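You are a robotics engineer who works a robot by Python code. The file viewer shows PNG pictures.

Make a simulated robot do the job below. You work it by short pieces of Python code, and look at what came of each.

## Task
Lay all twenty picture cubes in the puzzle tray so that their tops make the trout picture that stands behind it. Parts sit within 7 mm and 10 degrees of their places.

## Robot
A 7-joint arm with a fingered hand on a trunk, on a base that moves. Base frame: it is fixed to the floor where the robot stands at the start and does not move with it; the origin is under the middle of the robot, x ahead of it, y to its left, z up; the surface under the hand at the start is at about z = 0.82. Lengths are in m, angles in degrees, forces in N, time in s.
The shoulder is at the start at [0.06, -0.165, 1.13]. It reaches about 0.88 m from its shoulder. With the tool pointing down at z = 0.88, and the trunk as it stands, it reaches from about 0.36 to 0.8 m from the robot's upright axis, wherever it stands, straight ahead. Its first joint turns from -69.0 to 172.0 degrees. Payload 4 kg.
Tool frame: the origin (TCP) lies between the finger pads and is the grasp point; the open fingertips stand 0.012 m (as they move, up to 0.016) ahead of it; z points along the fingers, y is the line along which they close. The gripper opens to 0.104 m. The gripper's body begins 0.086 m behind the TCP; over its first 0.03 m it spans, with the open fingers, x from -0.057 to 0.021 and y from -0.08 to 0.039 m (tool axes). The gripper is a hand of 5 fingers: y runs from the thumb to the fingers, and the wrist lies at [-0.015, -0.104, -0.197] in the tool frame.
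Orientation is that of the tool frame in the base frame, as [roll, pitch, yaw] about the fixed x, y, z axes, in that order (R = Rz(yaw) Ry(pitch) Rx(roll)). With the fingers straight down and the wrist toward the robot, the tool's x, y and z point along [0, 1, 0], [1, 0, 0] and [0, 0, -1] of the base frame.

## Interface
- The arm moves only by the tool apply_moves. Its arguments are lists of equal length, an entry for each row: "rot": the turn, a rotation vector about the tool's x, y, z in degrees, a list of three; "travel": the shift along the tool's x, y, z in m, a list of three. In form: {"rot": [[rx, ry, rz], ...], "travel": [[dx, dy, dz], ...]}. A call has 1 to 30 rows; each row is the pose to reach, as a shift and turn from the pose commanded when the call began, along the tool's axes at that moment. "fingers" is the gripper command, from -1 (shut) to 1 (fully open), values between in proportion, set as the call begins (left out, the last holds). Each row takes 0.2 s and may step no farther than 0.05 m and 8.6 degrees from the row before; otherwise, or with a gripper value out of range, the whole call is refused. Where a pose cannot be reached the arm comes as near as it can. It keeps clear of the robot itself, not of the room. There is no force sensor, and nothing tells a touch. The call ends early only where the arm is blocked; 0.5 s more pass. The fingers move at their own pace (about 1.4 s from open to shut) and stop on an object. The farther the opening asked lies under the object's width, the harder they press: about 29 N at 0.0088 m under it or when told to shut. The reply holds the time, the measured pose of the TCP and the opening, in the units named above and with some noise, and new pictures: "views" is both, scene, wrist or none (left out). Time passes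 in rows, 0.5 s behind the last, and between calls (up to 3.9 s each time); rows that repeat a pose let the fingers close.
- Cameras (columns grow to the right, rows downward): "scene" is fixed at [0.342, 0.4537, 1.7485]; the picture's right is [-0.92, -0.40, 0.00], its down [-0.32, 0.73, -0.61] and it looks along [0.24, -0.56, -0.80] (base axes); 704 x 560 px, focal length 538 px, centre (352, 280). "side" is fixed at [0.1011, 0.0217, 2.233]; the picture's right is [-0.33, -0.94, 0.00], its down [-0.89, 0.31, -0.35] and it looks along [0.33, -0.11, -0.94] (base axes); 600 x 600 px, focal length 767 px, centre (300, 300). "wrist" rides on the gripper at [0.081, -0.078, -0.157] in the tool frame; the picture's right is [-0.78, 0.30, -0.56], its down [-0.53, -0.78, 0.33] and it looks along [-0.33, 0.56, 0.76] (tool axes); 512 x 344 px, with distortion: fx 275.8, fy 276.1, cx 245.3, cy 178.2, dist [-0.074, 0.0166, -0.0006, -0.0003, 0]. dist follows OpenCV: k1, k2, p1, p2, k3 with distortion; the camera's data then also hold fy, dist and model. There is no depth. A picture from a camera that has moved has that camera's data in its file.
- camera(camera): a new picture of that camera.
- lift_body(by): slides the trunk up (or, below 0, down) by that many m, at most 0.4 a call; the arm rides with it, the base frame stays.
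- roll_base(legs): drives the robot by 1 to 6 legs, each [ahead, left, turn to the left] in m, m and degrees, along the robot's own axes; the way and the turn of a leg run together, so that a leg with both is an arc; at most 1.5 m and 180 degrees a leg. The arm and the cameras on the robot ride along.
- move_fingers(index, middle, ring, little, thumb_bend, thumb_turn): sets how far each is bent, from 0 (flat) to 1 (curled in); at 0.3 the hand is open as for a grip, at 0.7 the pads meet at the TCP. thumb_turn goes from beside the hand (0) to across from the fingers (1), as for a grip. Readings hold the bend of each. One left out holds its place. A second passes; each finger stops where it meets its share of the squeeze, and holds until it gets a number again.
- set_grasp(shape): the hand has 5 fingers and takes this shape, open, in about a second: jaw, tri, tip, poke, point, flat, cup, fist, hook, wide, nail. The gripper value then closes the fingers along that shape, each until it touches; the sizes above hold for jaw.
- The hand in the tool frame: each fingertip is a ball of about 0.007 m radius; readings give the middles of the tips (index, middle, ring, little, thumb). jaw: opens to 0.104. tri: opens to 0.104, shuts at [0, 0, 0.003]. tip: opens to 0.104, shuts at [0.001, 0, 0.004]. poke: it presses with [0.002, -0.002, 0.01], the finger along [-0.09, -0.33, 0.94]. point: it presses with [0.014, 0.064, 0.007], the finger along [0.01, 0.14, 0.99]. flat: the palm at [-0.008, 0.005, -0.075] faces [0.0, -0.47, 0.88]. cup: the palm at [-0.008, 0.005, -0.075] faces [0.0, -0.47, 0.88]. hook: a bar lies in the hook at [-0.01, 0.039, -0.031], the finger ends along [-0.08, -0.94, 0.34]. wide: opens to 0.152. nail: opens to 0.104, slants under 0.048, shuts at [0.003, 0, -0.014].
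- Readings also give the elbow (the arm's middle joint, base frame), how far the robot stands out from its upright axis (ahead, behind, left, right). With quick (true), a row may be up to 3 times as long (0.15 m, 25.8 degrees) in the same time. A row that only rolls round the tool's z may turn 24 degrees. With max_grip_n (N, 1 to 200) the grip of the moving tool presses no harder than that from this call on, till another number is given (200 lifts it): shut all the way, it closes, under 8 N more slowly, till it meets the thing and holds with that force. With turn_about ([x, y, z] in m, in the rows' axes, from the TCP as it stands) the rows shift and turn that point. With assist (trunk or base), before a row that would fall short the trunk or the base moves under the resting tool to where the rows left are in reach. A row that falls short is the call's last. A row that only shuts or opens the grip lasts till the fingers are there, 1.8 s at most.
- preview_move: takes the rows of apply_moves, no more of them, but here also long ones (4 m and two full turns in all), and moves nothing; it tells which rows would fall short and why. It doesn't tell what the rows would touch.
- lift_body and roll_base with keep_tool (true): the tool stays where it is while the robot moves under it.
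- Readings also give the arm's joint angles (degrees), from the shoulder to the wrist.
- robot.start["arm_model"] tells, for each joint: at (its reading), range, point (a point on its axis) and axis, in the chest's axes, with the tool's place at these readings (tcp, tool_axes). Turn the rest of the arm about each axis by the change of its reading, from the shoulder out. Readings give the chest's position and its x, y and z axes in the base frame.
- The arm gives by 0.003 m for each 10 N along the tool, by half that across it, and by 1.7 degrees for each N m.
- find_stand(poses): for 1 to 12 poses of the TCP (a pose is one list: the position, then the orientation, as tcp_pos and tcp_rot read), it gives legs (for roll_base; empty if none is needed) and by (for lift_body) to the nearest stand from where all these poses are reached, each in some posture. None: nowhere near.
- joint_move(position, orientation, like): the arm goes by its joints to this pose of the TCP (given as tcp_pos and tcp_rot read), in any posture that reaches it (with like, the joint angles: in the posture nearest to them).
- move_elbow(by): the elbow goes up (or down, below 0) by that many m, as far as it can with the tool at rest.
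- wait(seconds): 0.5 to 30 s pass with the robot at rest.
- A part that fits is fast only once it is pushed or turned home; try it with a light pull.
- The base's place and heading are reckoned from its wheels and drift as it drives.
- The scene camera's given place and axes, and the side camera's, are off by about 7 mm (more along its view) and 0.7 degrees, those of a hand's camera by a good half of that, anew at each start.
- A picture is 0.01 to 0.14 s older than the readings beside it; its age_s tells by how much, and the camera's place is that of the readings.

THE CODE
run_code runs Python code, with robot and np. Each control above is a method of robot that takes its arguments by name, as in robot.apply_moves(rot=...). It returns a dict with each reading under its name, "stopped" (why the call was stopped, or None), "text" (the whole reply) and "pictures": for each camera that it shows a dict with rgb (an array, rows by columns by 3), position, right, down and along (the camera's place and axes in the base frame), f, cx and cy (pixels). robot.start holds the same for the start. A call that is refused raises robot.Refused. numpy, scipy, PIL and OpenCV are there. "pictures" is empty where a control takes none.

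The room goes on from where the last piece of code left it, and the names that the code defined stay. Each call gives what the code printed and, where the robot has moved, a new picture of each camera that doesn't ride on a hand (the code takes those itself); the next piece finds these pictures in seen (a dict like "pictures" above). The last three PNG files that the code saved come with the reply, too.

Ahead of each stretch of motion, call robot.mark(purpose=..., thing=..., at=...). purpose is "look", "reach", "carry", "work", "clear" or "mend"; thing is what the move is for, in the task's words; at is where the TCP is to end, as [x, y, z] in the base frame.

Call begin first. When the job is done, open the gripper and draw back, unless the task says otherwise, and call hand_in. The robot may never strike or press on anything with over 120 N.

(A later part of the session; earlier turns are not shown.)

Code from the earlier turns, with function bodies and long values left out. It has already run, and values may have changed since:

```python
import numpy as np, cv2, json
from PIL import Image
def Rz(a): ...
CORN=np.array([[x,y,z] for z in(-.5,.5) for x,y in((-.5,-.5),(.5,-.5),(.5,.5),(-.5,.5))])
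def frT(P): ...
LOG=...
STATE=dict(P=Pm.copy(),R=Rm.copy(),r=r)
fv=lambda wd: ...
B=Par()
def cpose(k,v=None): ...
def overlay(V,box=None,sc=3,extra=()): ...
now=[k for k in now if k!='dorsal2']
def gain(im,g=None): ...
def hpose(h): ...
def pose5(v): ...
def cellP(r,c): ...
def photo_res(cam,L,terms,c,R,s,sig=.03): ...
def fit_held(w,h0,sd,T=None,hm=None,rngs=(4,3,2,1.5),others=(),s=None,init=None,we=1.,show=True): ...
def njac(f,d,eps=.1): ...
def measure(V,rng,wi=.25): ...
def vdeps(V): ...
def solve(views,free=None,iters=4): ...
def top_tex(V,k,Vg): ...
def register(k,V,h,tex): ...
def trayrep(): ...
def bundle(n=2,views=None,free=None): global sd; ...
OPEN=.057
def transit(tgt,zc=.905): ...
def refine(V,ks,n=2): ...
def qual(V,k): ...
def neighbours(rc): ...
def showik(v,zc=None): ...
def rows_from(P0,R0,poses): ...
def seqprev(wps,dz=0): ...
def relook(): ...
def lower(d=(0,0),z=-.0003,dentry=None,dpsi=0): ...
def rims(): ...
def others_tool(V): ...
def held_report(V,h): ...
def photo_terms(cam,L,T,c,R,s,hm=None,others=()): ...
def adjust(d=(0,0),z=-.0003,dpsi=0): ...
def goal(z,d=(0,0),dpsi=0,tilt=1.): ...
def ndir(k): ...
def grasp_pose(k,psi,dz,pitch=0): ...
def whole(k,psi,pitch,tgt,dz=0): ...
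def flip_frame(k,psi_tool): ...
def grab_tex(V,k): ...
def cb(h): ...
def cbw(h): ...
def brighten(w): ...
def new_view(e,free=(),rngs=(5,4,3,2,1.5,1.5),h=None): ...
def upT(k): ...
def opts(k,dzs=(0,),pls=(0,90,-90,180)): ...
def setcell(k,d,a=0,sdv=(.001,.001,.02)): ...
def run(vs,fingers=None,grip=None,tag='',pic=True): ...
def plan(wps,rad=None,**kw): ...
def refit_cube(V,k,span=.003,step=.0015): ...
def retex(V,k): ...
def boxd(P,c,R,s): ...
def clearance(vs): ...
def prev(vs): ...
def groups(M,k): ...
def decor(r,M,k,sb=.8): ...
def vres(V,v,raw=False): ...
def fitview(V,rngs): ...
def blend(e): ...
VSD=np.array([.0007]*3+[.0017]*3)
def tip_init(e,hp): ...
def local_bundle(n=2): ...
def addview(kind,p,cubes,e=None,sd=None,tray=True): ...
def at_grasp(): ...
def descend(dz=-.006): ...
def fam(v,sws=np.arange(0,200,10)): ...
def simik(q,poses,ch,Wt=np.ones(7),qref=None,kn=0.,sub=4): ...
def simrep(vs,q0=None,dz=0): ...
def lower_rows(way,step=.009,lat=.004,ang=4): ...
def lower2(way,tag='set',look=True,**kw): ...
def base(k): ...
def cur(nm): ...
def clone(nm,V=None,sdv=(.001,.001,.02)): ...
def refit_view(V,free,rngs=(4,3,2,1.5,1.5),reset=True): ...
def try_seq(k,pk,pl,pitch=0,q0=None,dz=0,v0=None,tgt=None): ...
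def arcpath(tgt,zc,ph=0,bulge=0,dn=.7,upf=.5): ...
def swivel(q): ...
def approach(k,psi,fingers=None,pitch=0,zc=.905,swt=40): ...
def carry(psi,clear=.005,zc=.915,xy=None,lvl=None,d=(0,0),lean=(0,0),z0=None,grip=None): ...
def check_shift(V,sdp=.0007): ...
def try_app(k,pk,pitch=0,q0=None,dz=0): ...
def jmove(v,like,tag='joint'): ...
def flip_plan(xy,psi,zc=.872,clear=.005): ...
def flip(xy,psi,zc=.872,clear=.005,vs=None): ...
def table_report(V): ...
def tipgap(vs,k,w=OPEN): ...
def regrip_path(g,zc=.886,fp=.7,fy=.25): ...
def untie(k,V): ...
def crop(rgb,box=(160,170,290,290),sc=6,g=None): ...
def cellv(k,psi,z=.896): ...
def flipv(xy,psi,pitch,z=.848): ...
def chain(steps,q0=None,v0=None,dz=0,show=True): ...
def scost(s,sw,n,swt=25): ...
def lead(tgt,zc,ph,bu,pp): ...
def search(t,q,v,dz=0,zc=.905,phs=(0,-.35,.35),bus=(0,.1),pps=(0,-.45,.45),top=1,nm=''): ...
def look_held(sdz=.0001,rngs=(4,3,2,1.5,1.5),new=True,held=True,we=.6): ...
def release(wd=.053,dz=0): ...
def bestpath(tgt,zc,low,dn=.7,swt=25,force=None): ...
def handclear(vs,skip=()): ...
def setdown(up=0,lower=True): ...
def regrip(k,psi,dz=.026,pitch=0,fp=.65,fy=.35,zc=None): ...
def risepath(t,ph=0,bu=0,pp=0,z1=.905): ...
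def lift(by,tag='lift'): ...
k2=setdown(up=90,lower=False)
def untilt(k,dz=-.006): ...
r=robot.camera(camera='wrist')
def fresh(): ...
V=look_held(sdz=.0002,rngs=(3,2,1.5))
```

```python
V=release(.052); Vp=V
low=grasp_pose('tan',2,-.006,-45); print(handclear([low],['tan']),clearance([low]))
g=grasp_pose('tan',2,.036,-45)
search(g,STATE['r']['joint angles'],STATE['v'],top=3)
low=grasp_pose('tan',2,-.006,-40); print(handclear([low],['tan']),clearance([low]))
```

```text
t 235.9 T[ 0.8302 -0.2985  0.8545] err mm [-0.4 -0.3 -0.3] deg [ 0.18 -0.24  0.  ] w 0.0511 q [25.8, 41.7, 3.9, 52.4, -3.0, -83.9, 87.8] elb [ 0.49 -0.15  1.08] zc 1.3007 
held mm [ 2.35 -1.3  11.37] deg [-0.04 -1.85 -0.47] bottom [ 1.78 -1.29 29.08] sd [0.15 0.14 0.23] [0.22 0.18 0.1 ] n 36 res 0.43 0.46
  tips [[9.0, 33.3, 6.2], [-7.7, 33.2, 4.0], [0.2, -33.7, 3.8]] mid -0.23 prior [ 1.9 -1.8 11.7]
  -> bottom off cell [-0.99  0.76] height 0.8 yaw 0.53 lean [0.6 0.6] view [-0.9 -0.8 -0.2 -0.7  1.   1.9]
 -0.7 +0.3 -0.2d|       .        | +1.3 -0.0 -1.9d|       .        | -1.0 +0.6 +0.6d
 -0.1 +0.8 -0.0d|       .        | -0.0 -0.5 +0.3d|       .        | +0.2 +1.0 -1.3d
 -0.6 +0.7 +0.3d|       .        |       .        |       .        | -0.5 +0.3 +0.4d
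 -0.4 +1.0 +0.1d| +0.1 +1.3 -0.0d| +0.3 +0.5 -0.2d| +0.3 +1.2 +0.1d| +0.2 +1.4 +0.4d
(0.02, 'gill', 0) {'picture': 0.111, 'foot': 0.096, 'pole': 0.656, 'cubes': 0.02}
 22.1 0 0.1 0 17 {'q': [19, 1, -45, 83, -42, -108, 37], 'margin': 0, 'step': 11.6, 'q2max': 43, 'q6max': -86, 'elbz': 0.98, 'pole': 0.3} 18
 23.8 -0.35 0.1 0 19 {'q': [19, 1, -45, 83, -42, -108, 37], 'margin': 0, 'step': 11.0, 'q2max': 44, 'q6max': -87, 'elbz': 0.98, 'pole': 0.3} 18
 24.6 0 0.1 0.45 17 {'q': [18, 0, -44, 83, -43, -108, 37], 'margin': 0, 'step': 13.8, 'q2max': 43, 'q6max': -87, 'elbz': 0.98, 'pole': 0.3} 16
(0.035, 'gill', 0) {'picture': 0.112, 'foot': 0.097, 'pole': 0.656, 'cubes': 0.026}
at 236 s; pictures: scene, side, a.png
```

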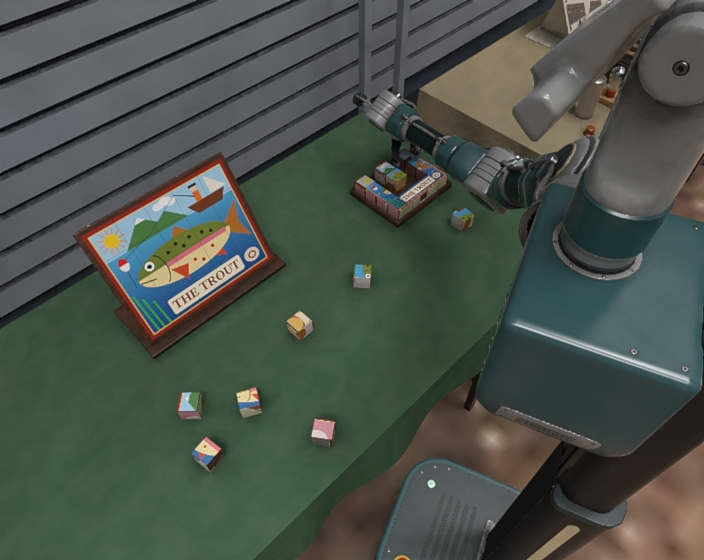

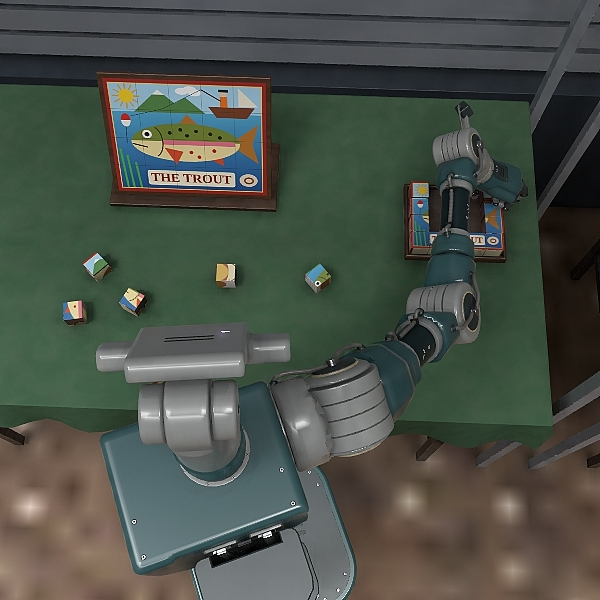

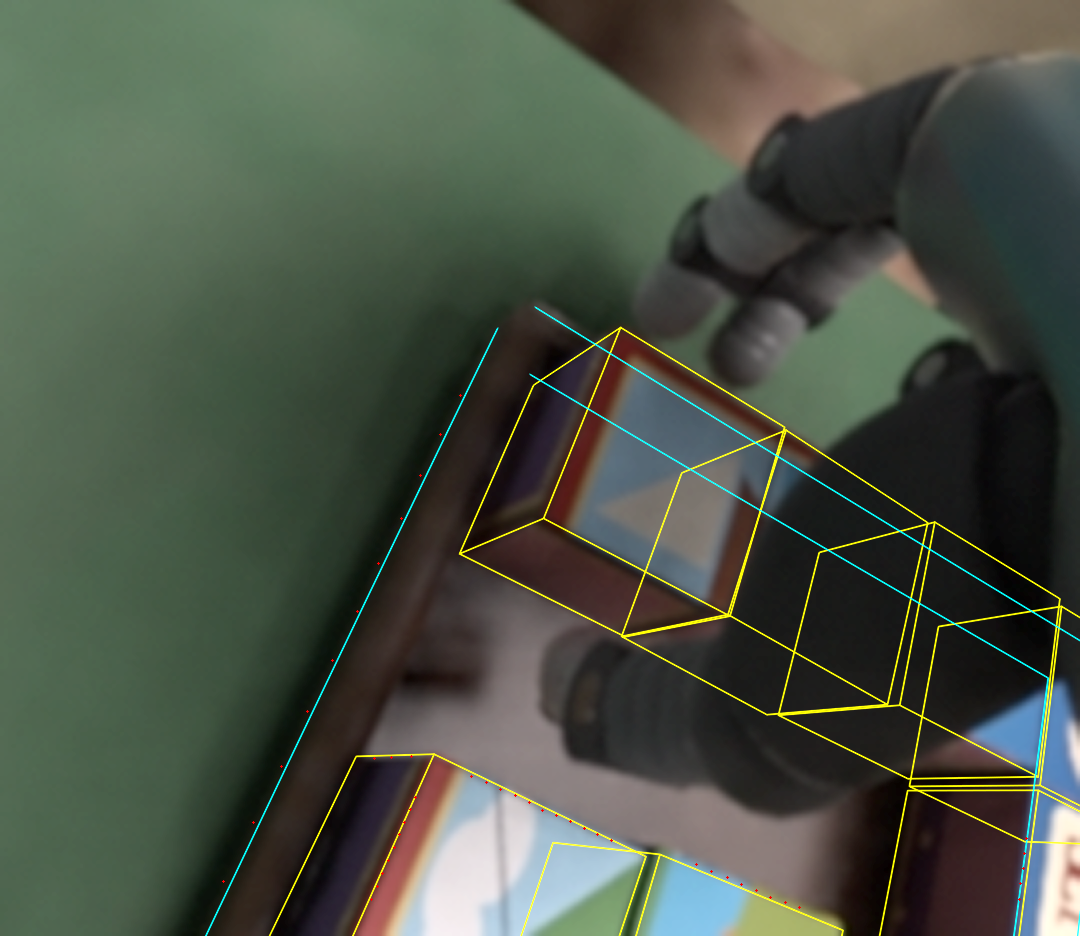

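```python
for pt in(-42,-40):
    g=grasp_pose('tan',2,.034,pt); qa,va=search(g,STATE['r']['joint angles'],STATE['v'],top=2,nm=str(pt),bus=(0,.1,.15))
for ps,xy in((0,(.70,.19)),(0,(.745,.06)),(-30,(.74,.06)),(-45,(.56,-.03)),(-60,(.62,-.06)),(-45,(.76,-.02))):
    print(ps,xy,handclear([flipv(xy,ps,49,.843)],['tan']),clearance([flipv(xy,ps,49,.843)]))
    qb,vb=search(flipv(xy,ps,49),qa,va,zc=.885,nm='  flip')
    s=simrep([flipv(xy,ps,49-9.8*i,.846) for i in range(1,6)],qb); print('  regrip',s)
    qd,vd=search(cellv('tan',-90),s['q'],flipv(xy,ps,0),nm='  place')
```

```text
-42 21.6 -0.35 0 0 18 {'q': [18, 2, -45, 86, -40, -108, 39], 'margin': 0, 'step': 13.1, 'q2max': 45, 'q6max': -87, 'elbz': 0.98, 'pole': 0.27} 18
-42 22.1 0 0.1 0 17 {'q': [19, 3, -46, 86, -39, -108, 39], 'margin': 0, 'step': 11.5, 'q2max': 43, 'q6max': -86, 'elbz': 0.98, 'pole': 0.3} 20
-40 21.4 -0.35 0 0 18 {'q': [19, 4, -46, 87, -37, -108, 40], 'margin': 0, 'step': 11.5, 'q2max': 45, 'q6max': -87, 'elbz': 0.98, 'pole': 0.27} 20
-40 22.1 0 0.1 0 17 {'q': [19, 4, -46, 87, -36, -108, 41], 'margin': 0, 'step': 10.8, 'q2max': 43, 'q6max': -86, 'elbz': 0.98, 'pole': 0.3} 20
0 (0.7, 0.19) (0.016, 'eye', 3) {'picture': 0.059, 'foot': 0.042, 'pole': 0.417, 'cubes': 0.016}
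  flip 13.2 0 0 0 14 {'q': [-9, 24, -5, 100, 47, -33, 35], 'margin': 4, 'step': 12.0, 'q2max': 24, 'q6max': -33, 'elbz': 0.97, 'pole': 0.34} 36
  regrip {'q': [6, 14, -19, 106, -9, -79, 43], 'margin': 36, 'step': 15.9, 'q2max': 21, 'q6max': -43, 'elbz': 0.97, 'pole': 0.35}
  place 4.2 0 0 0 14 {'q': [14, 23, 24, 77, -22, -95, 79], 'margin': 12, 'step': 6.9, 'q2max': 25, 'q6max': -83, 'elbz': 0.98, 'pole': 0.35} 17
0 (0.745, 0.06) (0.02, 'eye', 5) {'picture': 0.071, 'foot': 0.053, 'pole': 0.319, 'cubes': 0.056}
  flip 15.8 0.35 0 -0.45 16 {'q': [-9, 28, 12, 89, 75, -43, 5], 'margin': 4, 'step': 12.5, 'q2max': 30, 'q6max': -43, 'elbz': 0.99, 'pole': 0.3} 42
  regrip {'q': [1, 27, -6, 104, 8, -70, 35], 'margin': 40, 'step': 16.5, 'q2max': 30, 'q6max': -44, 'elbz': 1.0, 'pole': 0.3}
  place 4.2 0 0 0 14 {'q': [13, 26, 21, 77, -18, -96, 82], 'margin': 12, 'step': 6.9, 'q2max': 29, 'q6max': -74, 'elbz': 1.0, 'pole': 0.32} 21
-30 (0.74, 0.06) (0.006, 'eye', 5) {'picture': 0.073, 'foot': 0.055, 'pole': 0.355, 'cubes': 0.02}
  flip 13.5 0 0 0 15 {'q': [-16, 16, 11, 104, 19, -32, 62], 'margin': 4, 'step': 10.8, 'q2max': 17, 'q6max': -32, 'elbz': 0.97, 'pole': 0.37} 29
  regrip {'q': [5, 14, -4, 102, -16, -85, 55], 'margin': 30, 'step': 12.2, 'q2max': 14, 'q6max': -44, 'elbz': 0.97, 'pole': 0.38}
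  place 3.3 0 0 0 11 {'q': [15, 22, 25, 77, -23, -94, 78], 'margin': 13, 'step': 6.9, 'q2max': 24, 'q6max': -89, 'elbz': 0.98, 'pole': 0.36} 15
-45 (0.56, -0.03) (0.089, 'eye', 9) {'picture': 0.264, 'foot': 0.249, 'pole': 0.29, 'cubes': 0.116}
  flip 18.4 0.35 0 0.45 16 {'q': [-49, 1, 20, 122, 3, -18, 77], 'margin': 4, 'step': 11.9, 'q2max': 24, 'q6max': -18, 'elbz': 0.97, 'pole': 0.35} 56
  regrip {'q': [-27, 2, 9, 129, -25, -84, 59], 'margin': 13, 'step': 14.2, 'q2max': 2, 'q6max': -32, 'elbz': 0.99, 'pole': 0.39}
  place 6.0 0 0 0 10 {'q': [17, 19, 30, 77, -29, -92, 74], 'margin': 8, 'step': 9.8, 'q2max': 20, 'q6max': -89, 'elbz': 0.97, 'pole': 0.38} 8
-60 (0.62, -0.06) (0.058, 'eye', 11) {'picture': 0.24, 'foot': 0.224, 'pole': 0.306, 'cubes': 0.086}
  flip 15.0 0 0 0.45 17 {'q': [-36, -3, 23, 119, -14, -29, 93], 'margin': 4, 'step': 9.3, 'q2max': 16, 'q6max': -29, 'elbz': 0.97, 'pole': 0.38} 28
  regrip {'q': [-14, 8, 11, 119, -25, -95, 68], 'margin': 20, 'step': 15.0, 'q2max': 8, 'q6max': -44, 'elbz': 0.97, 'pole': 0.4}
  place 2.4 0 0 0 8 {'q': [15, 21, 27, 77, -25, -94, 77], 'margin': 10, 'step': 9.8, 'q2max': 23, 'q6max': -94, 'elbz': 0.97, 'pole': 0.37} 13
-45 (0.76, -0.02) (0.021, 'reed@', 2) {'picture': 0.139, 'foot': 0.123, 'pole': 0.325, 'cubes': 0.021}
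  flip 13.8 0 0 0 16 {'q': [-15, 12, 20, 102, 9, -33, 71], 'margin': 4, 'step': 10.0, 'q2max': 17, 'q6max': -33, 'elbz': 0.97, 'pole': 0.37} 25
  regrip {'q': [6, 16, 5, 98, -17, -87, 60], 'margin': 28, 'step': 12.8, 'q2max': 16, 'q6max': -46, 'elbz': 0.97, 'pole': 0.38}
  place 2.7 0 0 0 9 {'q': [15, 22, 25, 77, -23, -94, 78], 'margin': 13, 'step': 6.9, 'q2max': 24, 'q6max': -91, 'elbz': 0.98, 'pole': 0.36} 15
at 236 s; pictures: none, as the robot has not moved
```

```python
V=approach('tan',2,fingers=fv(OPEN),pitch=-42,swt=25)
```

```text
clearance {'picture': 0.074, 'foot': 0.074, 'pole': 0.356, 'cubes': 0.026}
path (0, 0.08, 0) 15 rows {'q': [19, 3, -46, 85, -39, -108, 40], 'margin': 0, 'step': 13.1, 'q2max': 43, 'q6max': -87, 'elbz': 0.98, 'pole': 0.3} swivel 20 every row is in reach
t 240.1 T[0.643  0.2318 0.8851] err mm [ 0.7  0.2 -0.4] deg [-0.02  0.2  -0.24] w 0.0563 q [20.6, 3.2, -45.5, 91.5, -39.1, -113.1, 34.1] elb [0.41 0.06 0.99] zc 1.3004 
cube moved by [ 0.   0.  -0.4] quality (64, 0.2) view [-1.  -0.5 -0.2  0.7 -1.5  0.2]
at 240 s; pictures: scene, side, a.png
```

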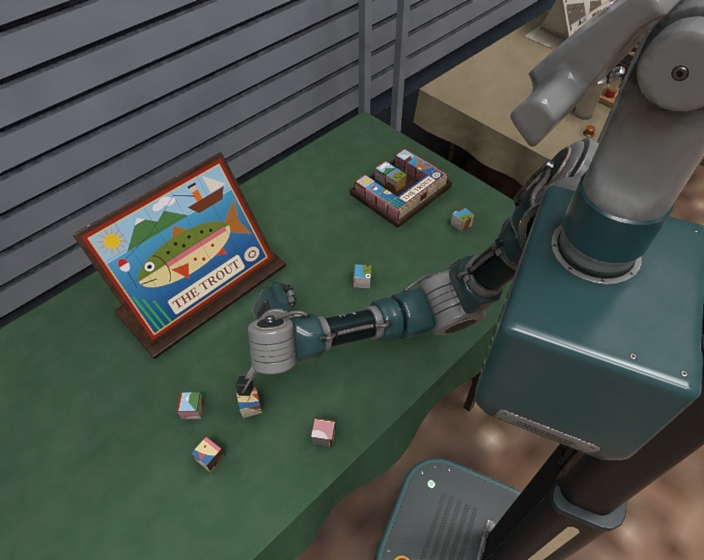

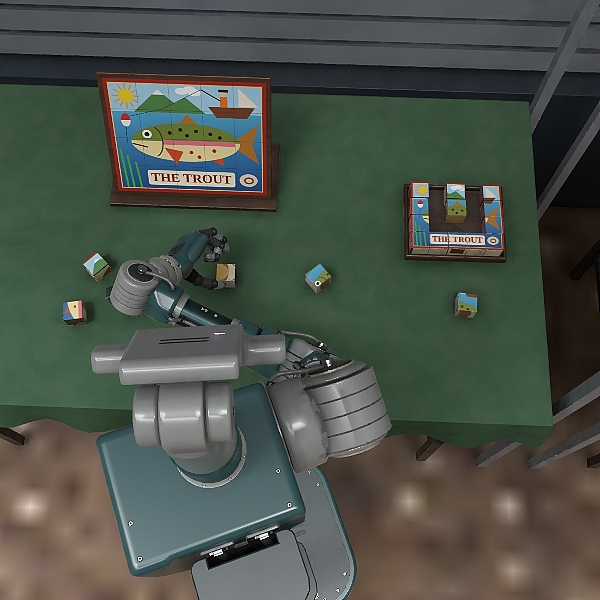

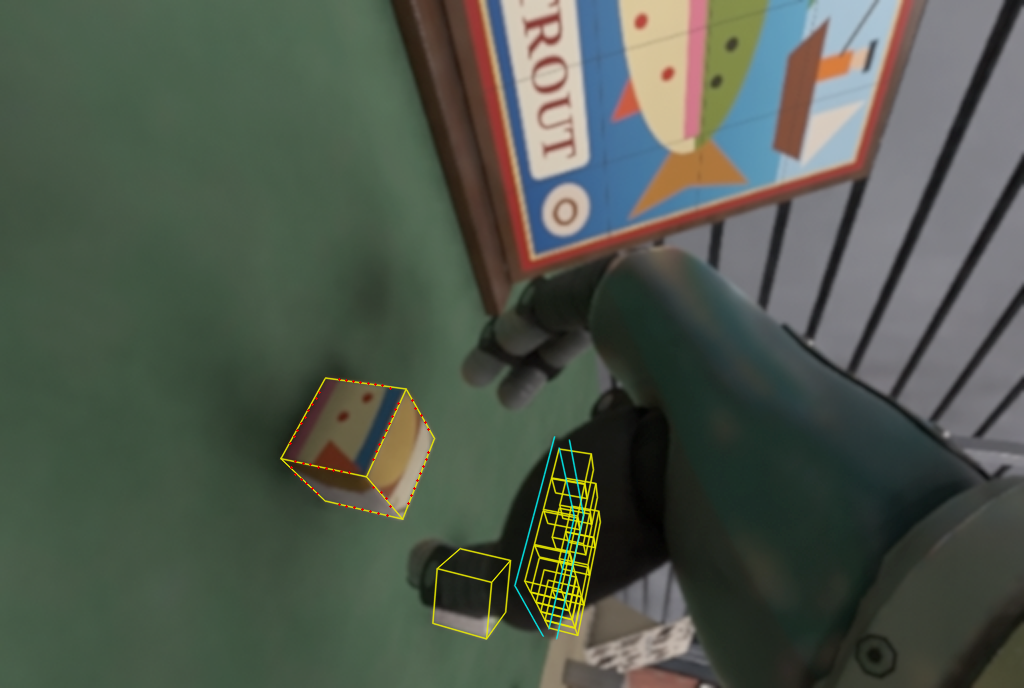

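```python
descend(-.006)
xy=frT(np.array([.62,-.06])); ps=-60; h,vs0,low=flip_plan(xy,ps,clear=.003); vs=bestpath(vs0[-1],.89,low); hc=handclear(vs+[low],['tan']); print(hc,vs0[-1]); assert hc[0]>.015
def cubeclear(vs,h,skip=()):
    best=9
    for v0,v1 in zip(vs,vs[1:]):
        for t in(.5,1):
            P,R=pose5(v0+(v1-v0)*t); c,Rh=hpose(h); C=P+(c+CORN@Rh.T*.0354)@R.T
            for k in now:
                if k not in skip: best=min(best,boxd(C,*cpose(k)).min())
    return round(float(best),4)
print(CORN[:2],cubeclear(vs,h,['tan'])); assert cubeclear(vs,h,['tan'])>.008
V=flip(xy,ps,clear=.003,vs=vs)
```

```text
t 241.1 T[0.6421 0.2307 0.8424] err mm [ 0.1  0.9 -1.8] deg [-0.04 -0.07 -0.34] w 0.0563 q [18.6, 2.6, -45.5, 85.2, -39.6, -108.2, 39.2] elb [0.4  0.06 0.98] zc 1.3004 
in tool [0.4 0.9 8.5] [ -0.4 -47.7  -0.9] (48, 0.27) {'+z': 663, '-y': 381, '-x': 535}
path (0, 0, 0.45) 17 rows {'q': [-35, -5, 25, 119, -11, -30, 88], 'margin': 3, 'step': 8.9, 'q2max': 14, 'q6max': -30, 'elbz': 0.97, 'pole': 0.39} swivel 25 every row is in reach
(0.031, 'eye', 10) [  0.5483463   -0.28371783   0.84517428 -61.42626107  47.66394756
   1.03889043]
[[-0.5 -0.5 -0.5]
 [ 0.5 -0.5 -0.5]] 0.0074
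Traceback (most recent call last):
  File "code132", line 11, in <module>
    print(CORN[:2],cubeclear(vs,h,['tan'])); assert cubeclear(vs,h,['tan'])>.008
                                                    ^^^^^^^^^^^^^^^^^^^^^^^^^^^^
AssertionError
at 241 s; pictures: scene, side
```

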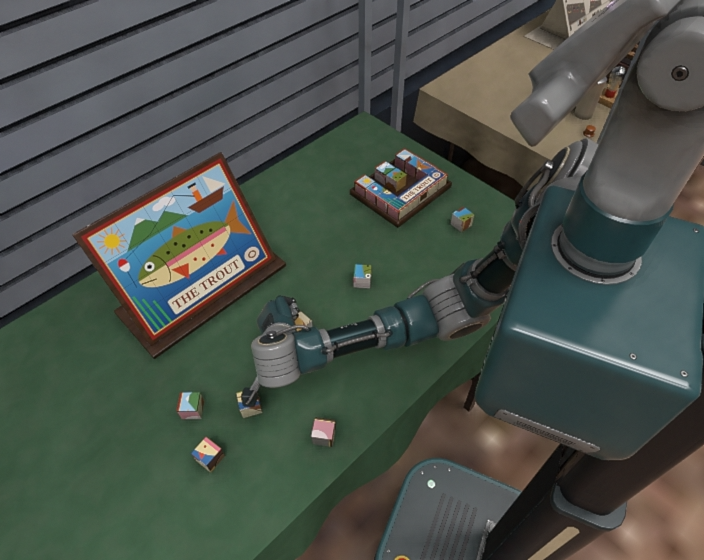

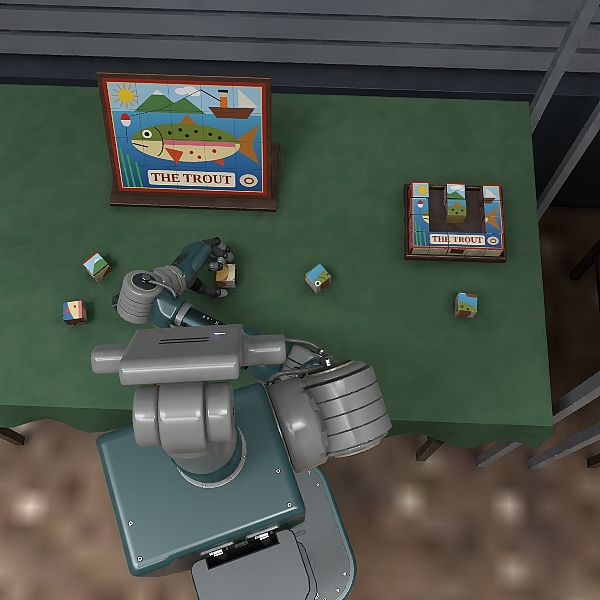

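```python
vs=bestpath(vs0[-1],.905,low); hc=handclear(vs+[low],['tan']); cc=cubeclear(vs,h,['tan']); print(hc,cc); assert hc[0]>.015 and cc>.014
V=flip(xy,ps,clear=.003,vs=vs)
```

```text
path (0, 0, -0.45) 17 rows {'q': [-33, -10, 29, 119, -4, -30, 76], 'margin': 1, 'step': 12.4, 'q2max': 3, 'q6max': -30, 'elbz': 0.96, 'pole': 0.39} swivel 20 every row is in reach
(0.051, 'eye', 9) 0.0173
every row is in reach 17 {'q': [-33, -10, 29, 119, -4, -30, 76], 'margin': 1, 'step': 12.4, 'q2max': 3, 'q6max': -30, 'elbz': 0.96, 'pole': 0.39}
t 246.6 T[ 0.6137 -0.0627  0.8456] err mm [-0.5  0.3  0.4] deg [ 0.15 -0.17 -0.08] w 0.033 q [-41.3, 12.3, 13.1, 120.1, -28.4, -38.3, 120.1] elb [ 0.13 -0.13  1.04] zc 1.2998 
held mm [ 1.48 -0.44  8.47] deg [  0.11 -46.97  -0.28] bottom [-11.48  -0.43  20.56] sd [0.07 0.09 0.09] [0.22 0.21 0.1 ] n 48 res 0.4 0.57
  tips [[8.9, 23.6, 3.7], [-9.1, 23.2, 4.3], [0.0, -23.4, 3.3]] mid -0.0 prior [ 0.4 -0.2  8.5]
  -> bottom off cell [-140.9   166.93] height -2.0 yaw 29.52 lean [-0.3 -0.8] view [ 0.6  1.4 -0.4  3.3  0.7  1.6]
  table: bottom [ 0.619  -0.0581  0.8231] height 4.0 yaw -60.3 lean [-0.3 -0.8]
at 247 s; pictures: scene, side, a.png
```

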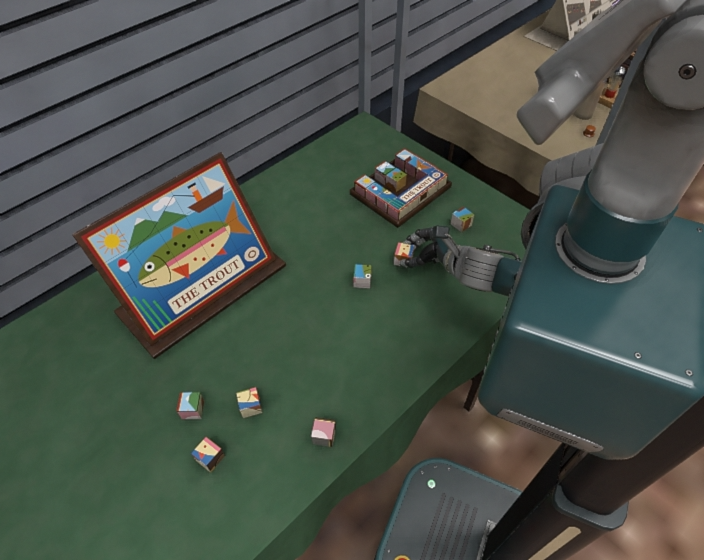

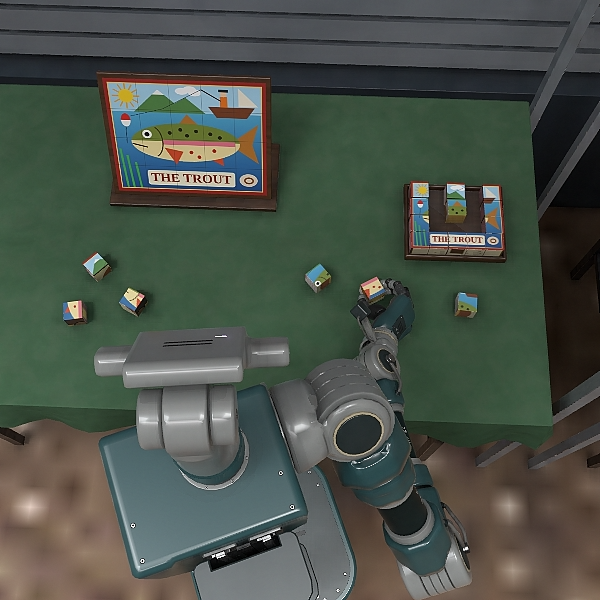

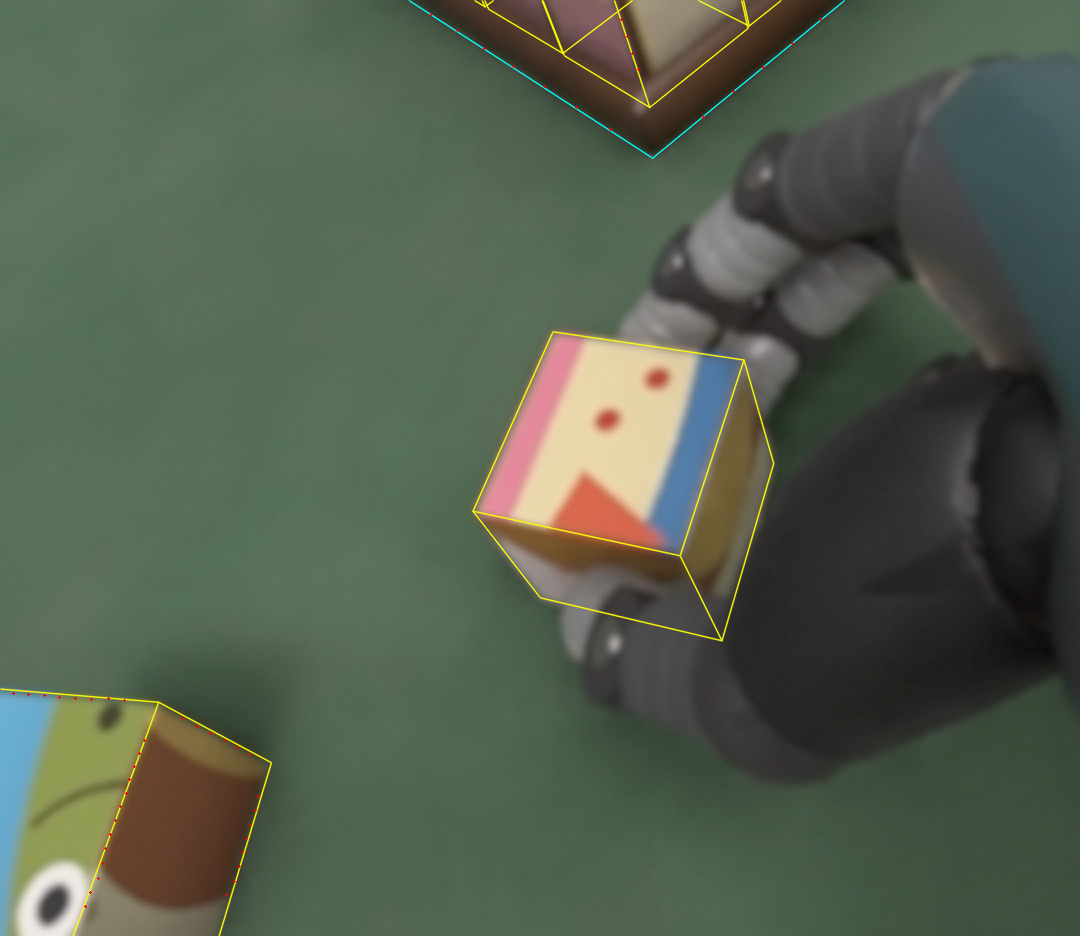

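```python
k2=setdown(up=90); V=untilt(k2)
```

```text
t 247.1 T[ 0.6141 -0.0639  0.8417] err mm [-0.  -0.9  0.8] deg [ 0.15 -0.17 -0.08] w 0.033 q [-41.1, 12.0, 13.2, 119.3, -28.7, -37.5, 120.3] elb [ 0.13 -0.13  1.04] zc 1.2998 
t 248.7 T[ 0.6142 -0.0634  0.8416] err mm [ 0.  -0.4  0.7] deg [ 0.08 -0.16 -0.01] w 0.0568 q [-41.1, 11.9, 13.2, 119.4, -28.7, -37.7, 120.2] elb [ 0.13 -0.13  1.04] zc 1.2998 
held mm [ 1.72 -0.48  8.  ] deg [ -0.48 -46.88  -0.35] bottom [-11.22  -0.3   20.12] sd [0.1  0.17 0.3 ] [0.23 0.28 0.1 ] n 48 res 0.5 0.56
  tips [[9.0, 35.0, 4.0], [-9.1, 36.0, 4.2], [-0.1, -36.5, 3.2]] mid -0.5 prior [ 0.4 -0.2  8.5]
  -> bottom off cell [-140.81  166.44] height -5.6 yaw 29.34 lean [-0.6 -0.4] view [ 0.6  0.9 -0.2  2.3  0.6  0.9]
  table: bottom [ 0.6191 -0.0586  0.8195] height 0.4 yaw -60.5 lean [-0.6 -0.4]
tan2 [ 0.6191 -0.0586] 29.5
clearance {'picture': 0.22, 'foot': 0.214, 'pole': 0.305, 'cubes': 0.024}
every row is in reach 7 {'q': [-14, 27, 0, 119, -12, -103, 88], 'margin': 12, 'step': 11.7, 'q2max': 27, 'q6max': -45, 'elbz': 1.0, 'pole': 0.32} tips 10.0 (0.048, 'eye', 5)
t 251.3 T[ 0.6189 -0.0577  0.8486] err mm [-0.   0.6  0.1] deg [-0.1  -0.4  -0.22] w 0.057 q [-14.1, 26.3, -1.0, 119.1, -12.3, -103.3, 87.7] elb [ 0.29 -0.15  1.  ] zc 1.2992 
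tan2 moved [0.4 0.1] 0.4 score 24.0
in tool [-0.6  0.9 11.4] [ 0.1  0.2 -1.2] (44, 0.27) up 29.9 view [ 0.1 -0.1  0.7  2.2 -0.4  2.1]
at 251 s; pictures: scene, side, a.png
```

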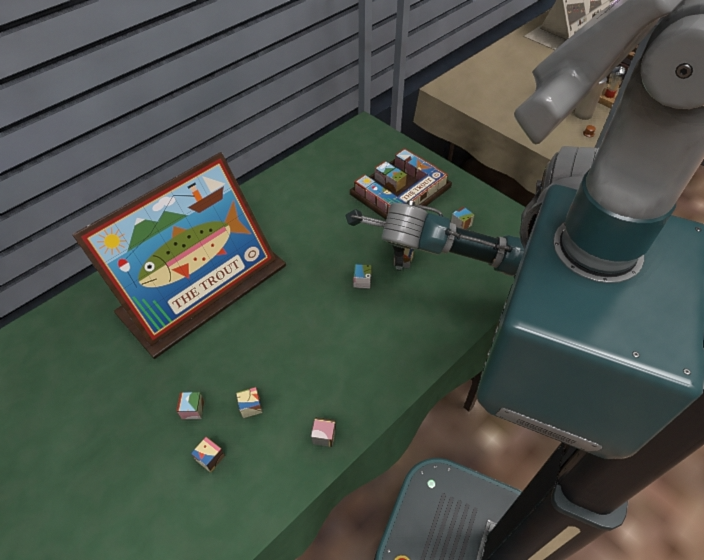

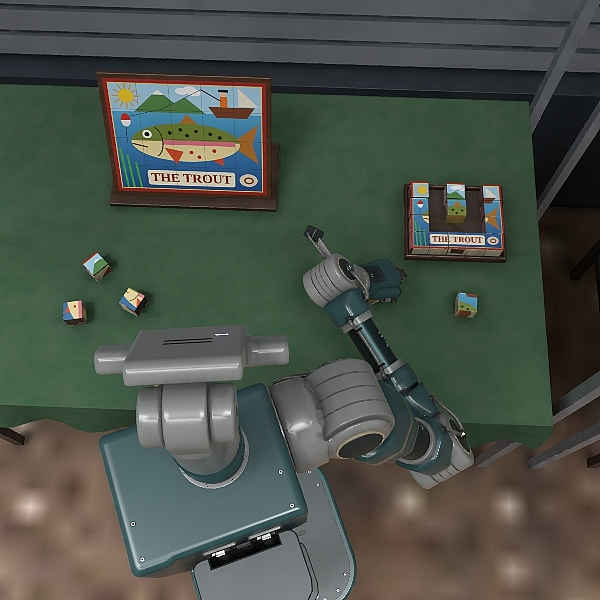

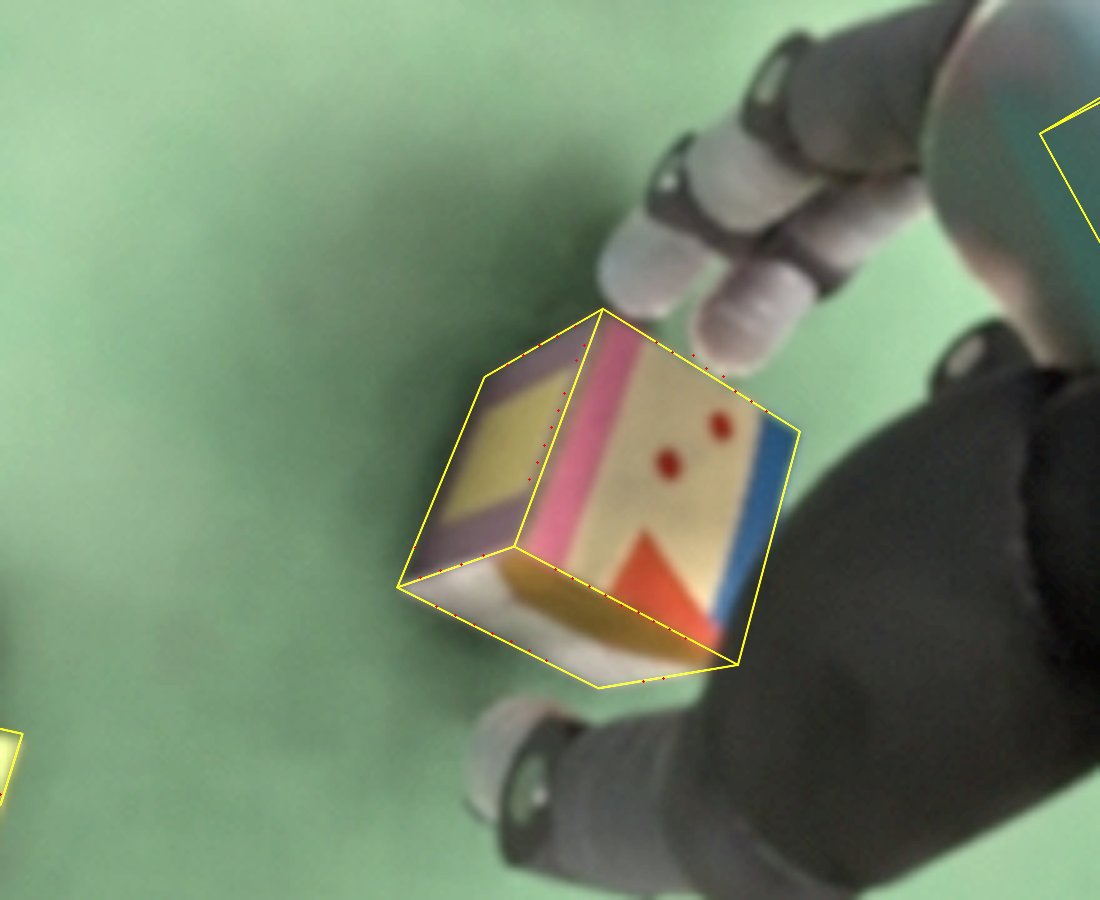

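```python
kc=clone('cloud',None,sdv=(.002,.002,.04)); B.v['c:'+kc][:]=np.r_[cellP(0,2)+Rz(B.v['tray'][2])[:2,:2]@np.array([.0003,.0004]),B.v['c:cloud@'][2]+np.radians(.6)]; B.pri['c:'+kc]=(B.v['c:'+kc].copy(),np.array([.001,.001,.02]))
kd=clone('dorsal',None,sdv=(.001,.001,.02))
V=carry(-90,d=(0.1,0.3),zc=.91); refit_view(V,[kc,kd],reset=False); V=look_held(new=False); trayrep(); Image.fromarray(gain(overlay(V,sc=2))).save('b.png')
```

```text
clearance {'picture': 0.229, 'foot': 0.229, 'pole': 0.322, 'cubes': 0.034}
path (0, 0, 0) 8 rows {'q': [12, 34, 12, 77, -8, -99, 90], 'margin': 3, 'step': 9.1, 'q2max': 36, 'q6max': -99, 'elbz': 1.0, 'pole': 0.3} swivel 34 every row is in reach
t 254.0 T[ 0.7619 -0.2247  0.8913] err mm [ 0.3  0.2 -2.2] deg [ 0.   -0.2   0.14] w 0.0343 q [12.1, 35.2, 12.8, 83.1, -7.1, -105.1, 87.4] elb [ 0.43 -0.14  1.04] zc 1.2999 
held mm [-0.66 -0.87 11.41] deg [ 0.79  0.53 -0.08] bottom [-0.5  -1.12 29.13] sd [0.08 0.09 0.1 ] [0.23 0.2  0.15] n 41 res 0.34 0.54
  tips [[8.5, 22.9, 4.0], [-8.9, 23.2, 4.8], [0.1, -25.3, 2.8]] mid -1.13 prior [-0.6 -1.3 11.4]
  -> bottom off cell [1.16 2.11] height 39.0 yaw -0.35 lean [-0.7 -0.8] view [ 0.7  0.7 -0.7  5.9 -7.3 -1.4]
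held mm [-0.66 -0.87 11.41] deg [ 0.79  0.53 -0.08] bottom [-0.5  -1.12 29.13] sd [0.08 0.09 0.1 ] [0.23 0.2  0.15] n 41 res 0.34 0.54
  tips [[8.5, 22.9, 4.0], [-8.9, 23.2, 4.8], [0.1, -25.3, 2.8]] mid -1.13 prior [-0.6 -1.3 11.4]
  -> bottom off cell [1.09 2.14] height 38.8 yaw -0.32 lean [-0.6 -0.7] view [ 0.1  1.1 -0.7  7.7 -5.  -1.8]
 -0.7 +0.3 -0.2d|       .        | +0.3 +1.0 -1.3d|       .        | -1.0 +0.6 +0.6d
 -0.1 +0.8 -0.0d|       .        | -0.1 -0.4 +0.5d|       .        | +0.2 +1.0 -1.3d
 -0.6 +0.7 +0.3d|       .        |       .        |       .        | -0.5 +0.3 +0.4d
 -0.4 +1.0 +0.1d| +0.1 +1.3 -0.0d| +0.3 +0.5 -0.2d| +0.3 +1.2 +0.1d| +0.2 +1.4 +0.4d
at 254 s; pictures: scene, side, a.png, b.png
```

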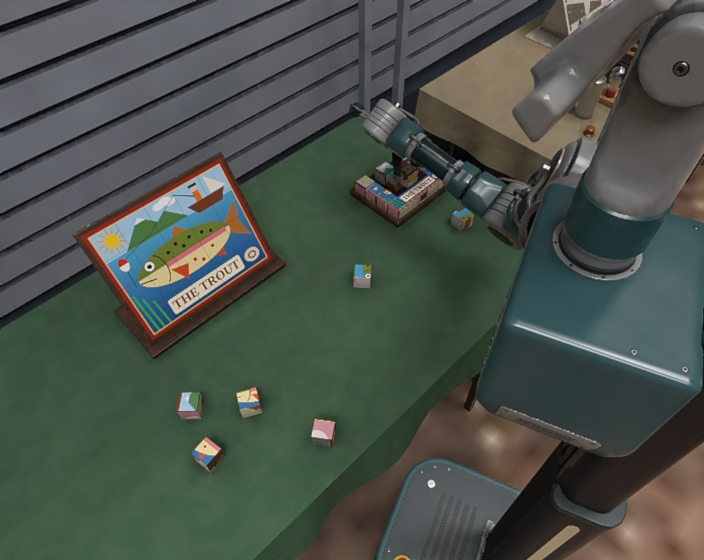

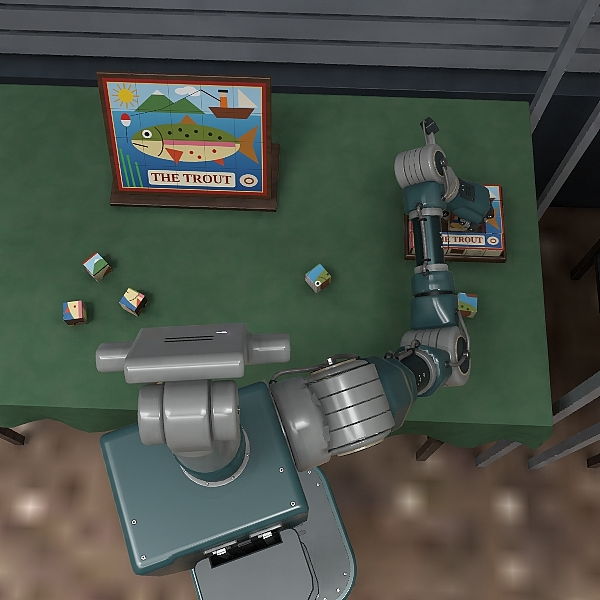

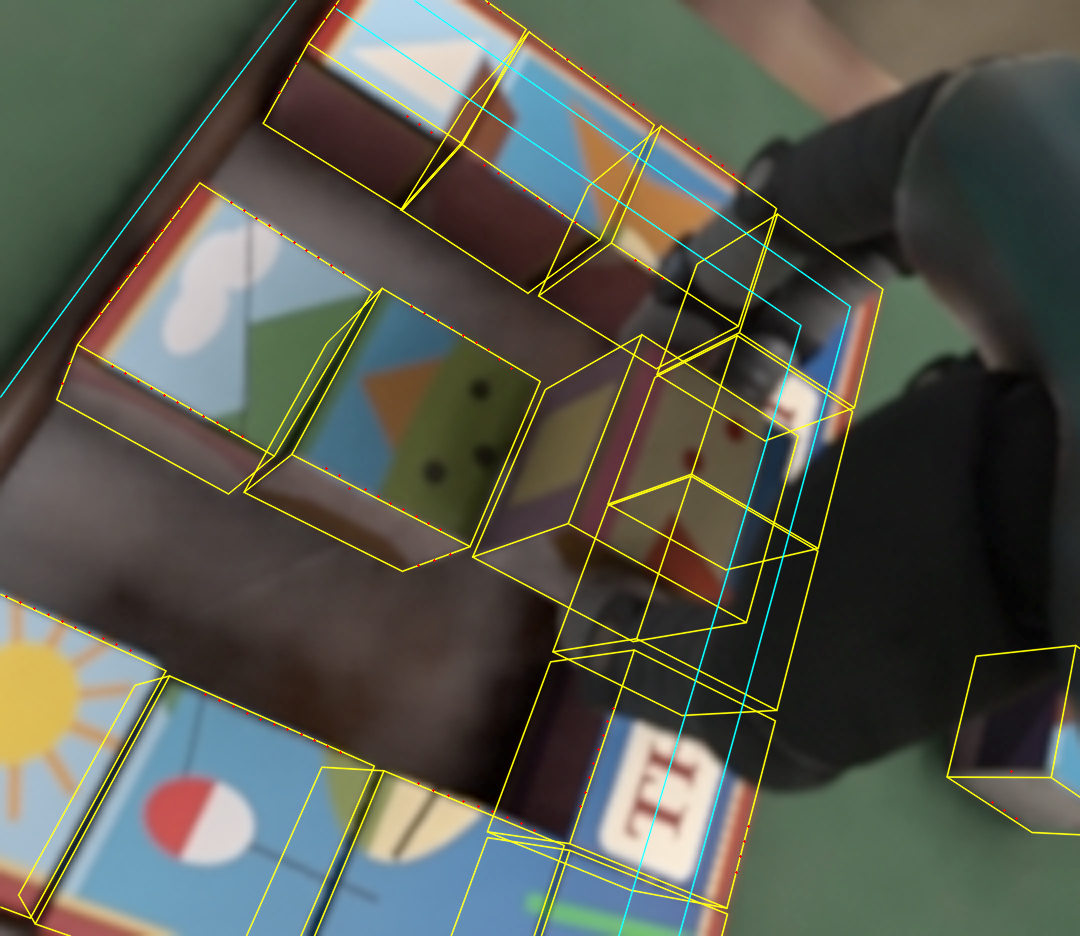

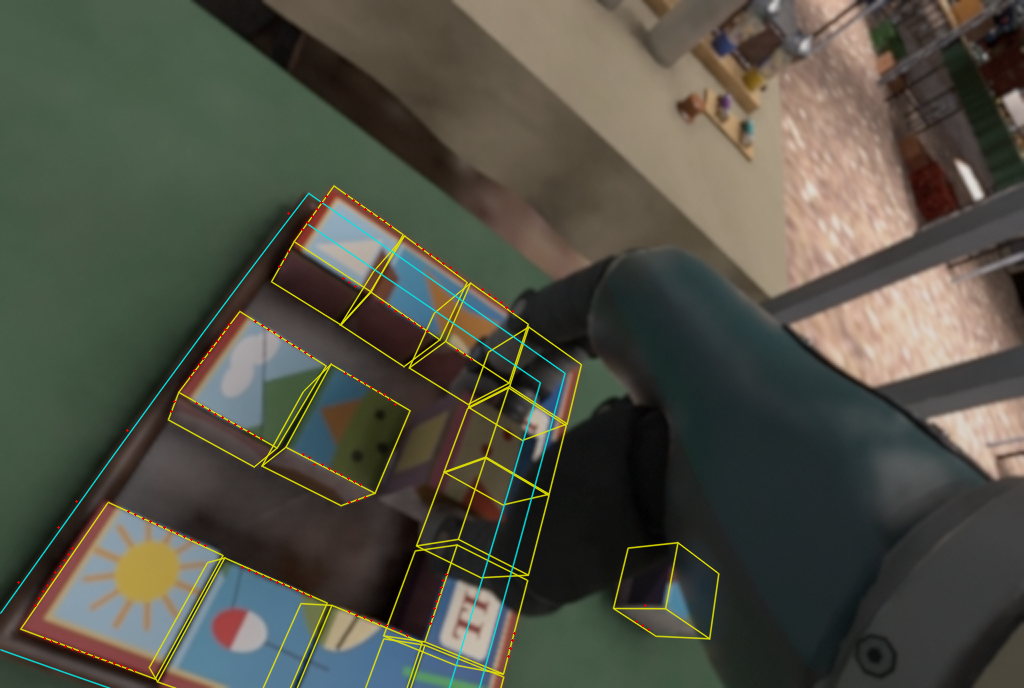

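```python
check_shift(V); print(VSD)
local_bundle(2); V=look_held(new=False); check_shift(V)
```

```text
shifts {'dorsal2@': [-0.5, -0.3, -0.2], 'THE2@': [-0.1, -0.2, -0.0], 'pinkB2@': [-1.6, 0.0, 1.5], 'reed@': [0.1, 0.1, -0.0], 'pinkA2@': [-0.3, -0.0, -0.0], 'mouth@': [-0.5, -0.5, 0.4], 'pinkC2@': [-0.5, -0.1, 0.3], 'cloud2@': [-0.6, -0.5, -0.3], 'sun@': [0.6, -0.9, 0.5], 'purple2@': [-1.3, 0.8, -0.2]} view [-0.5  0.   0.1  0.9  0.1  0.2]
[0.0007 0.0007 0.0007 0.0017 0.0017 0.0017]
 -0.1 +0.1 +0.2d|       .        | +0.3 +1.0 -1.4d|       .        | -1.2 +1.7 +0.5d
 -0.4 +0.9 +0.4d|       .        | -0.1 -0.3 +0.5d|       .        | -0.0 +1.1 -1.1d
 -0.8 +0.7 +0.5d|       .        |       .        |       .        | -0.5 +0.4 +0.3d
 -0.4 +0.9 +0.1d| +0.1 +1.3 +0.0d| +0.3 +0.5 -0.1d| +0.3 +1.2 +0.1d| +0.2 +1.5 +0.4d
held mm [-0.66 -0.87 11.41] deg [ 0.79  0.53 -0.08] bottom [-0.5  -1.12 29.13] sd [0.08 0.09 0.1 ] [0.23 0.2  0.15] n 41 res 0.34 0.54
  tips [[8.5, 22.9, 4.0], [-8.9, 23.2, 4.8], [0.1, -25.3, 2.8]] mid -1.13 prior [-0.6 -1.3 11.4]
  -> bottom off cell [1.07 2.16] height 38.7 yaw -0.41 lean [-0.4 -0.8] view [-0.3  0.3 -0.5  3.8 -3.6 -3.4]
shifts {'dorsal2@': [-0.6, -0.2, -0.2], 'THE2@': [-0.1, -0.2, -0.0], 'pinkB2@': [-1.4, 0.1, 1.4], 'reed@': [0.1, 0.1, -0.1], 'pinkA2@': [-0.2, 0.1, 0.0], 'mouth@': [-0.4, -0.4, 0.3], 'pinkC2@': [-0.3, -0.2, -0.0], 'cloud2@': [-0.6, -0.4, -0.3], 'sun@': [0.0, -0.6, 0.1], 'purple2@': [-1.1, -0.0, -0.1]} view [-0.6  0.1  0.1  0.8  0.1 -0.2]
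at 254 s; pictures: a.png
```

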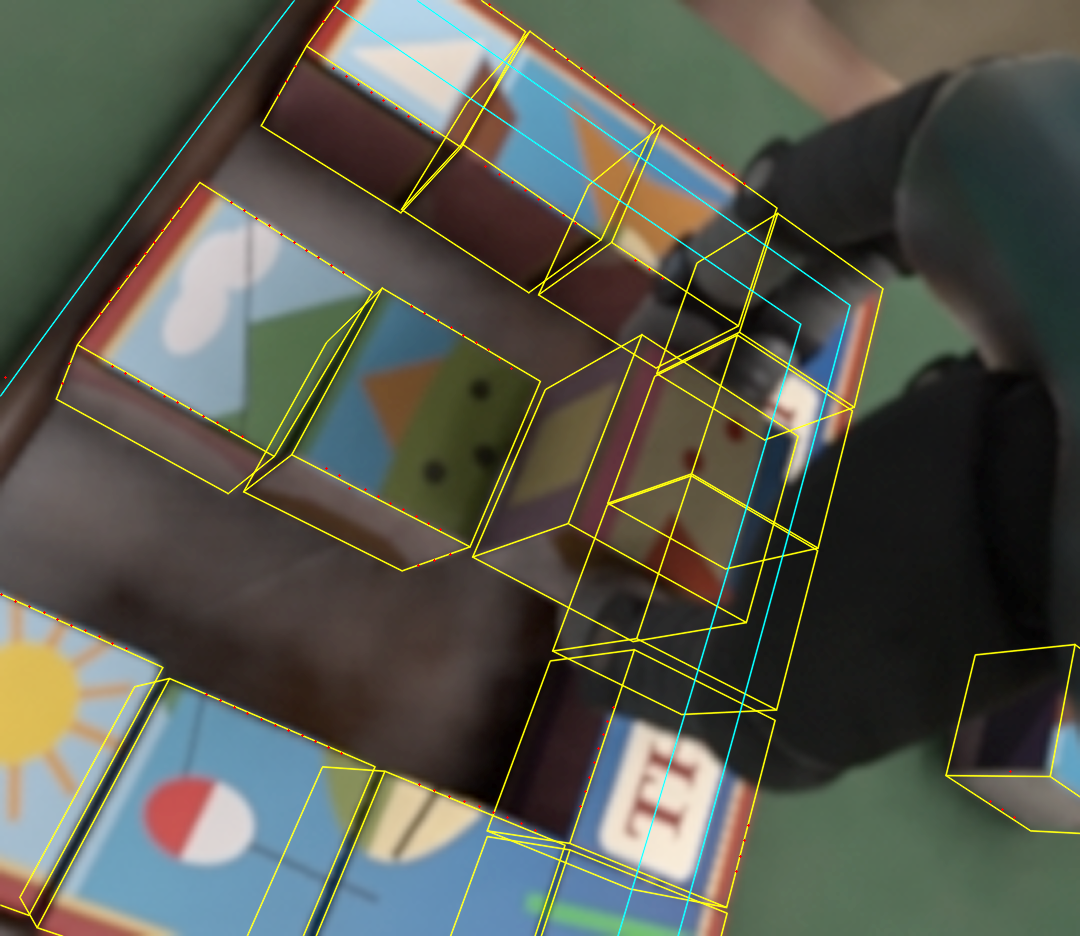

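```python
kB=clone('pinkB',V,sdv=(.002,.002,.04)); kP=clone('purple',V,sdv=(.002,.002,.04)); refit_view(V,[kB,kP,kd,kc],rngs=(2,2,1.5,1.5),reset=False); V=look_held(new=False); trayrep()
db=.5
lower2([(38.5,-.8,db,5,0),(35.4,-.8,db,5,0),(35.2,.7,db,5,0),(32.5,.8,db,3,0),(28,.7,db,0,0),(14,.4,db),(2,.3,db),(-.3,.3,db)],look=False,step=.007,lat=.002,ang=2.6)
V=look_held(sdz=.0002,rngs=(3,2,1.5)); check_shift(V)
```

```text
held mm [-0.66 -0.87 11.41] deg [ 0.79  0.53 -0.08] bottom [-0.5  -1.12 29.13] sd [0.08 0.09 0.1 ] [0.23 0.2  0.15] n 41 res 0.34 0.54
  tips [[8.5, 22.9, 4.0], [-8.9, 23.2, 4.8], [0.1, -25.3, 2.8]] mid -1.13 prior [-0.6 -1.3 11.4]
  -> bottom off cell [0.72 2.25] height 38.5 yaw -0.57 lean [-0.3 -0.7] view [-1.   0.6 -0.4  3.5  0.7 -1.8]
 -0.1 +0.1 +0.2d|       .        | -0.1 +1.1 -1.5d|       .        | -1.8 +1.9 +0.5d
 -0.4 +0.9 +0.4d|       .        | -0.4 -0.2 +0.4d|       .        | -0.9 +1.3 +0.5d
 -0.8 +0.7 +0.5d|       .        |       .        |       .        | -0.5 +0.4 +0.3d
 -0.4 +0.9 +0.1d| +0.1 +1.3 +0.0d| +0.3 +0.5 -0.1d| +0.3 +1.2 +0.1d| +0.2 +1.5 +0.4d
14 rows {'q': [11, 34, 12, 78, -8, -99, 89], 'margin': 9, 'step': 2.0, 'q2max': 36, 'q6max': -99, 'elbz': 1.03, 'pole': 0.3}
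t 257.7 T[ 0.7606 -0.2248  0.8536] err mm [-0.7  1.5 -1.1] deg [ 0.19 -0.35  0.  ] w 0.0342 q [11.4, 33.5, 11.8, 78.3, -8.6, -99.4, 89.1] elb [ 0.42 -0.13  1.03] zc 1.2999 
held mm [-0.54 -0.82 11.55] deg [1.18 1.44 0.2 ] bottom [-0.1  -1.18 29.27] sd [0.17 0.15 0.23] [0.26 0.24 0.16] n 32 res 0.66 0.72
  tips [[8.5, 22.9, 4.0], [-8.9, 23.2, 4.8], [0.1, -25.3, 2.8]] mid -1.13 prior [-0.6 -1.3 11.4]
  -> bottom off cell [0.13 0.46] height -0.5 yaw -0.21 lean [-0.8 -0.4] view [-1.   1.2  0.8  4.6  0.7  0.1]
shifts {'dorsal2@': [-0.3, -0.1, 0.2], 'THE2@': [-0.7, -0.0, 0.4], 'pinkB3@': [-0.6, 0.2, 0.0], 'pinkA2@': [1.0, 0.3, 1.8], 'mouth@': [-0.8, -0.1, 0.4], 'pinkC2@': [-0.6, 0.1, -0.3], 'cloud2@': [-0.5, -0.2, -0.2], 'sun@': [-0.2, -0.3, 0.2], 'purple3@': [-0.6, 0.1, -0.1]} view [-0.3  0.5  1.  -0.2 -0.4 -0.6]
at 258 s; pictures: scene, side, a.png
```

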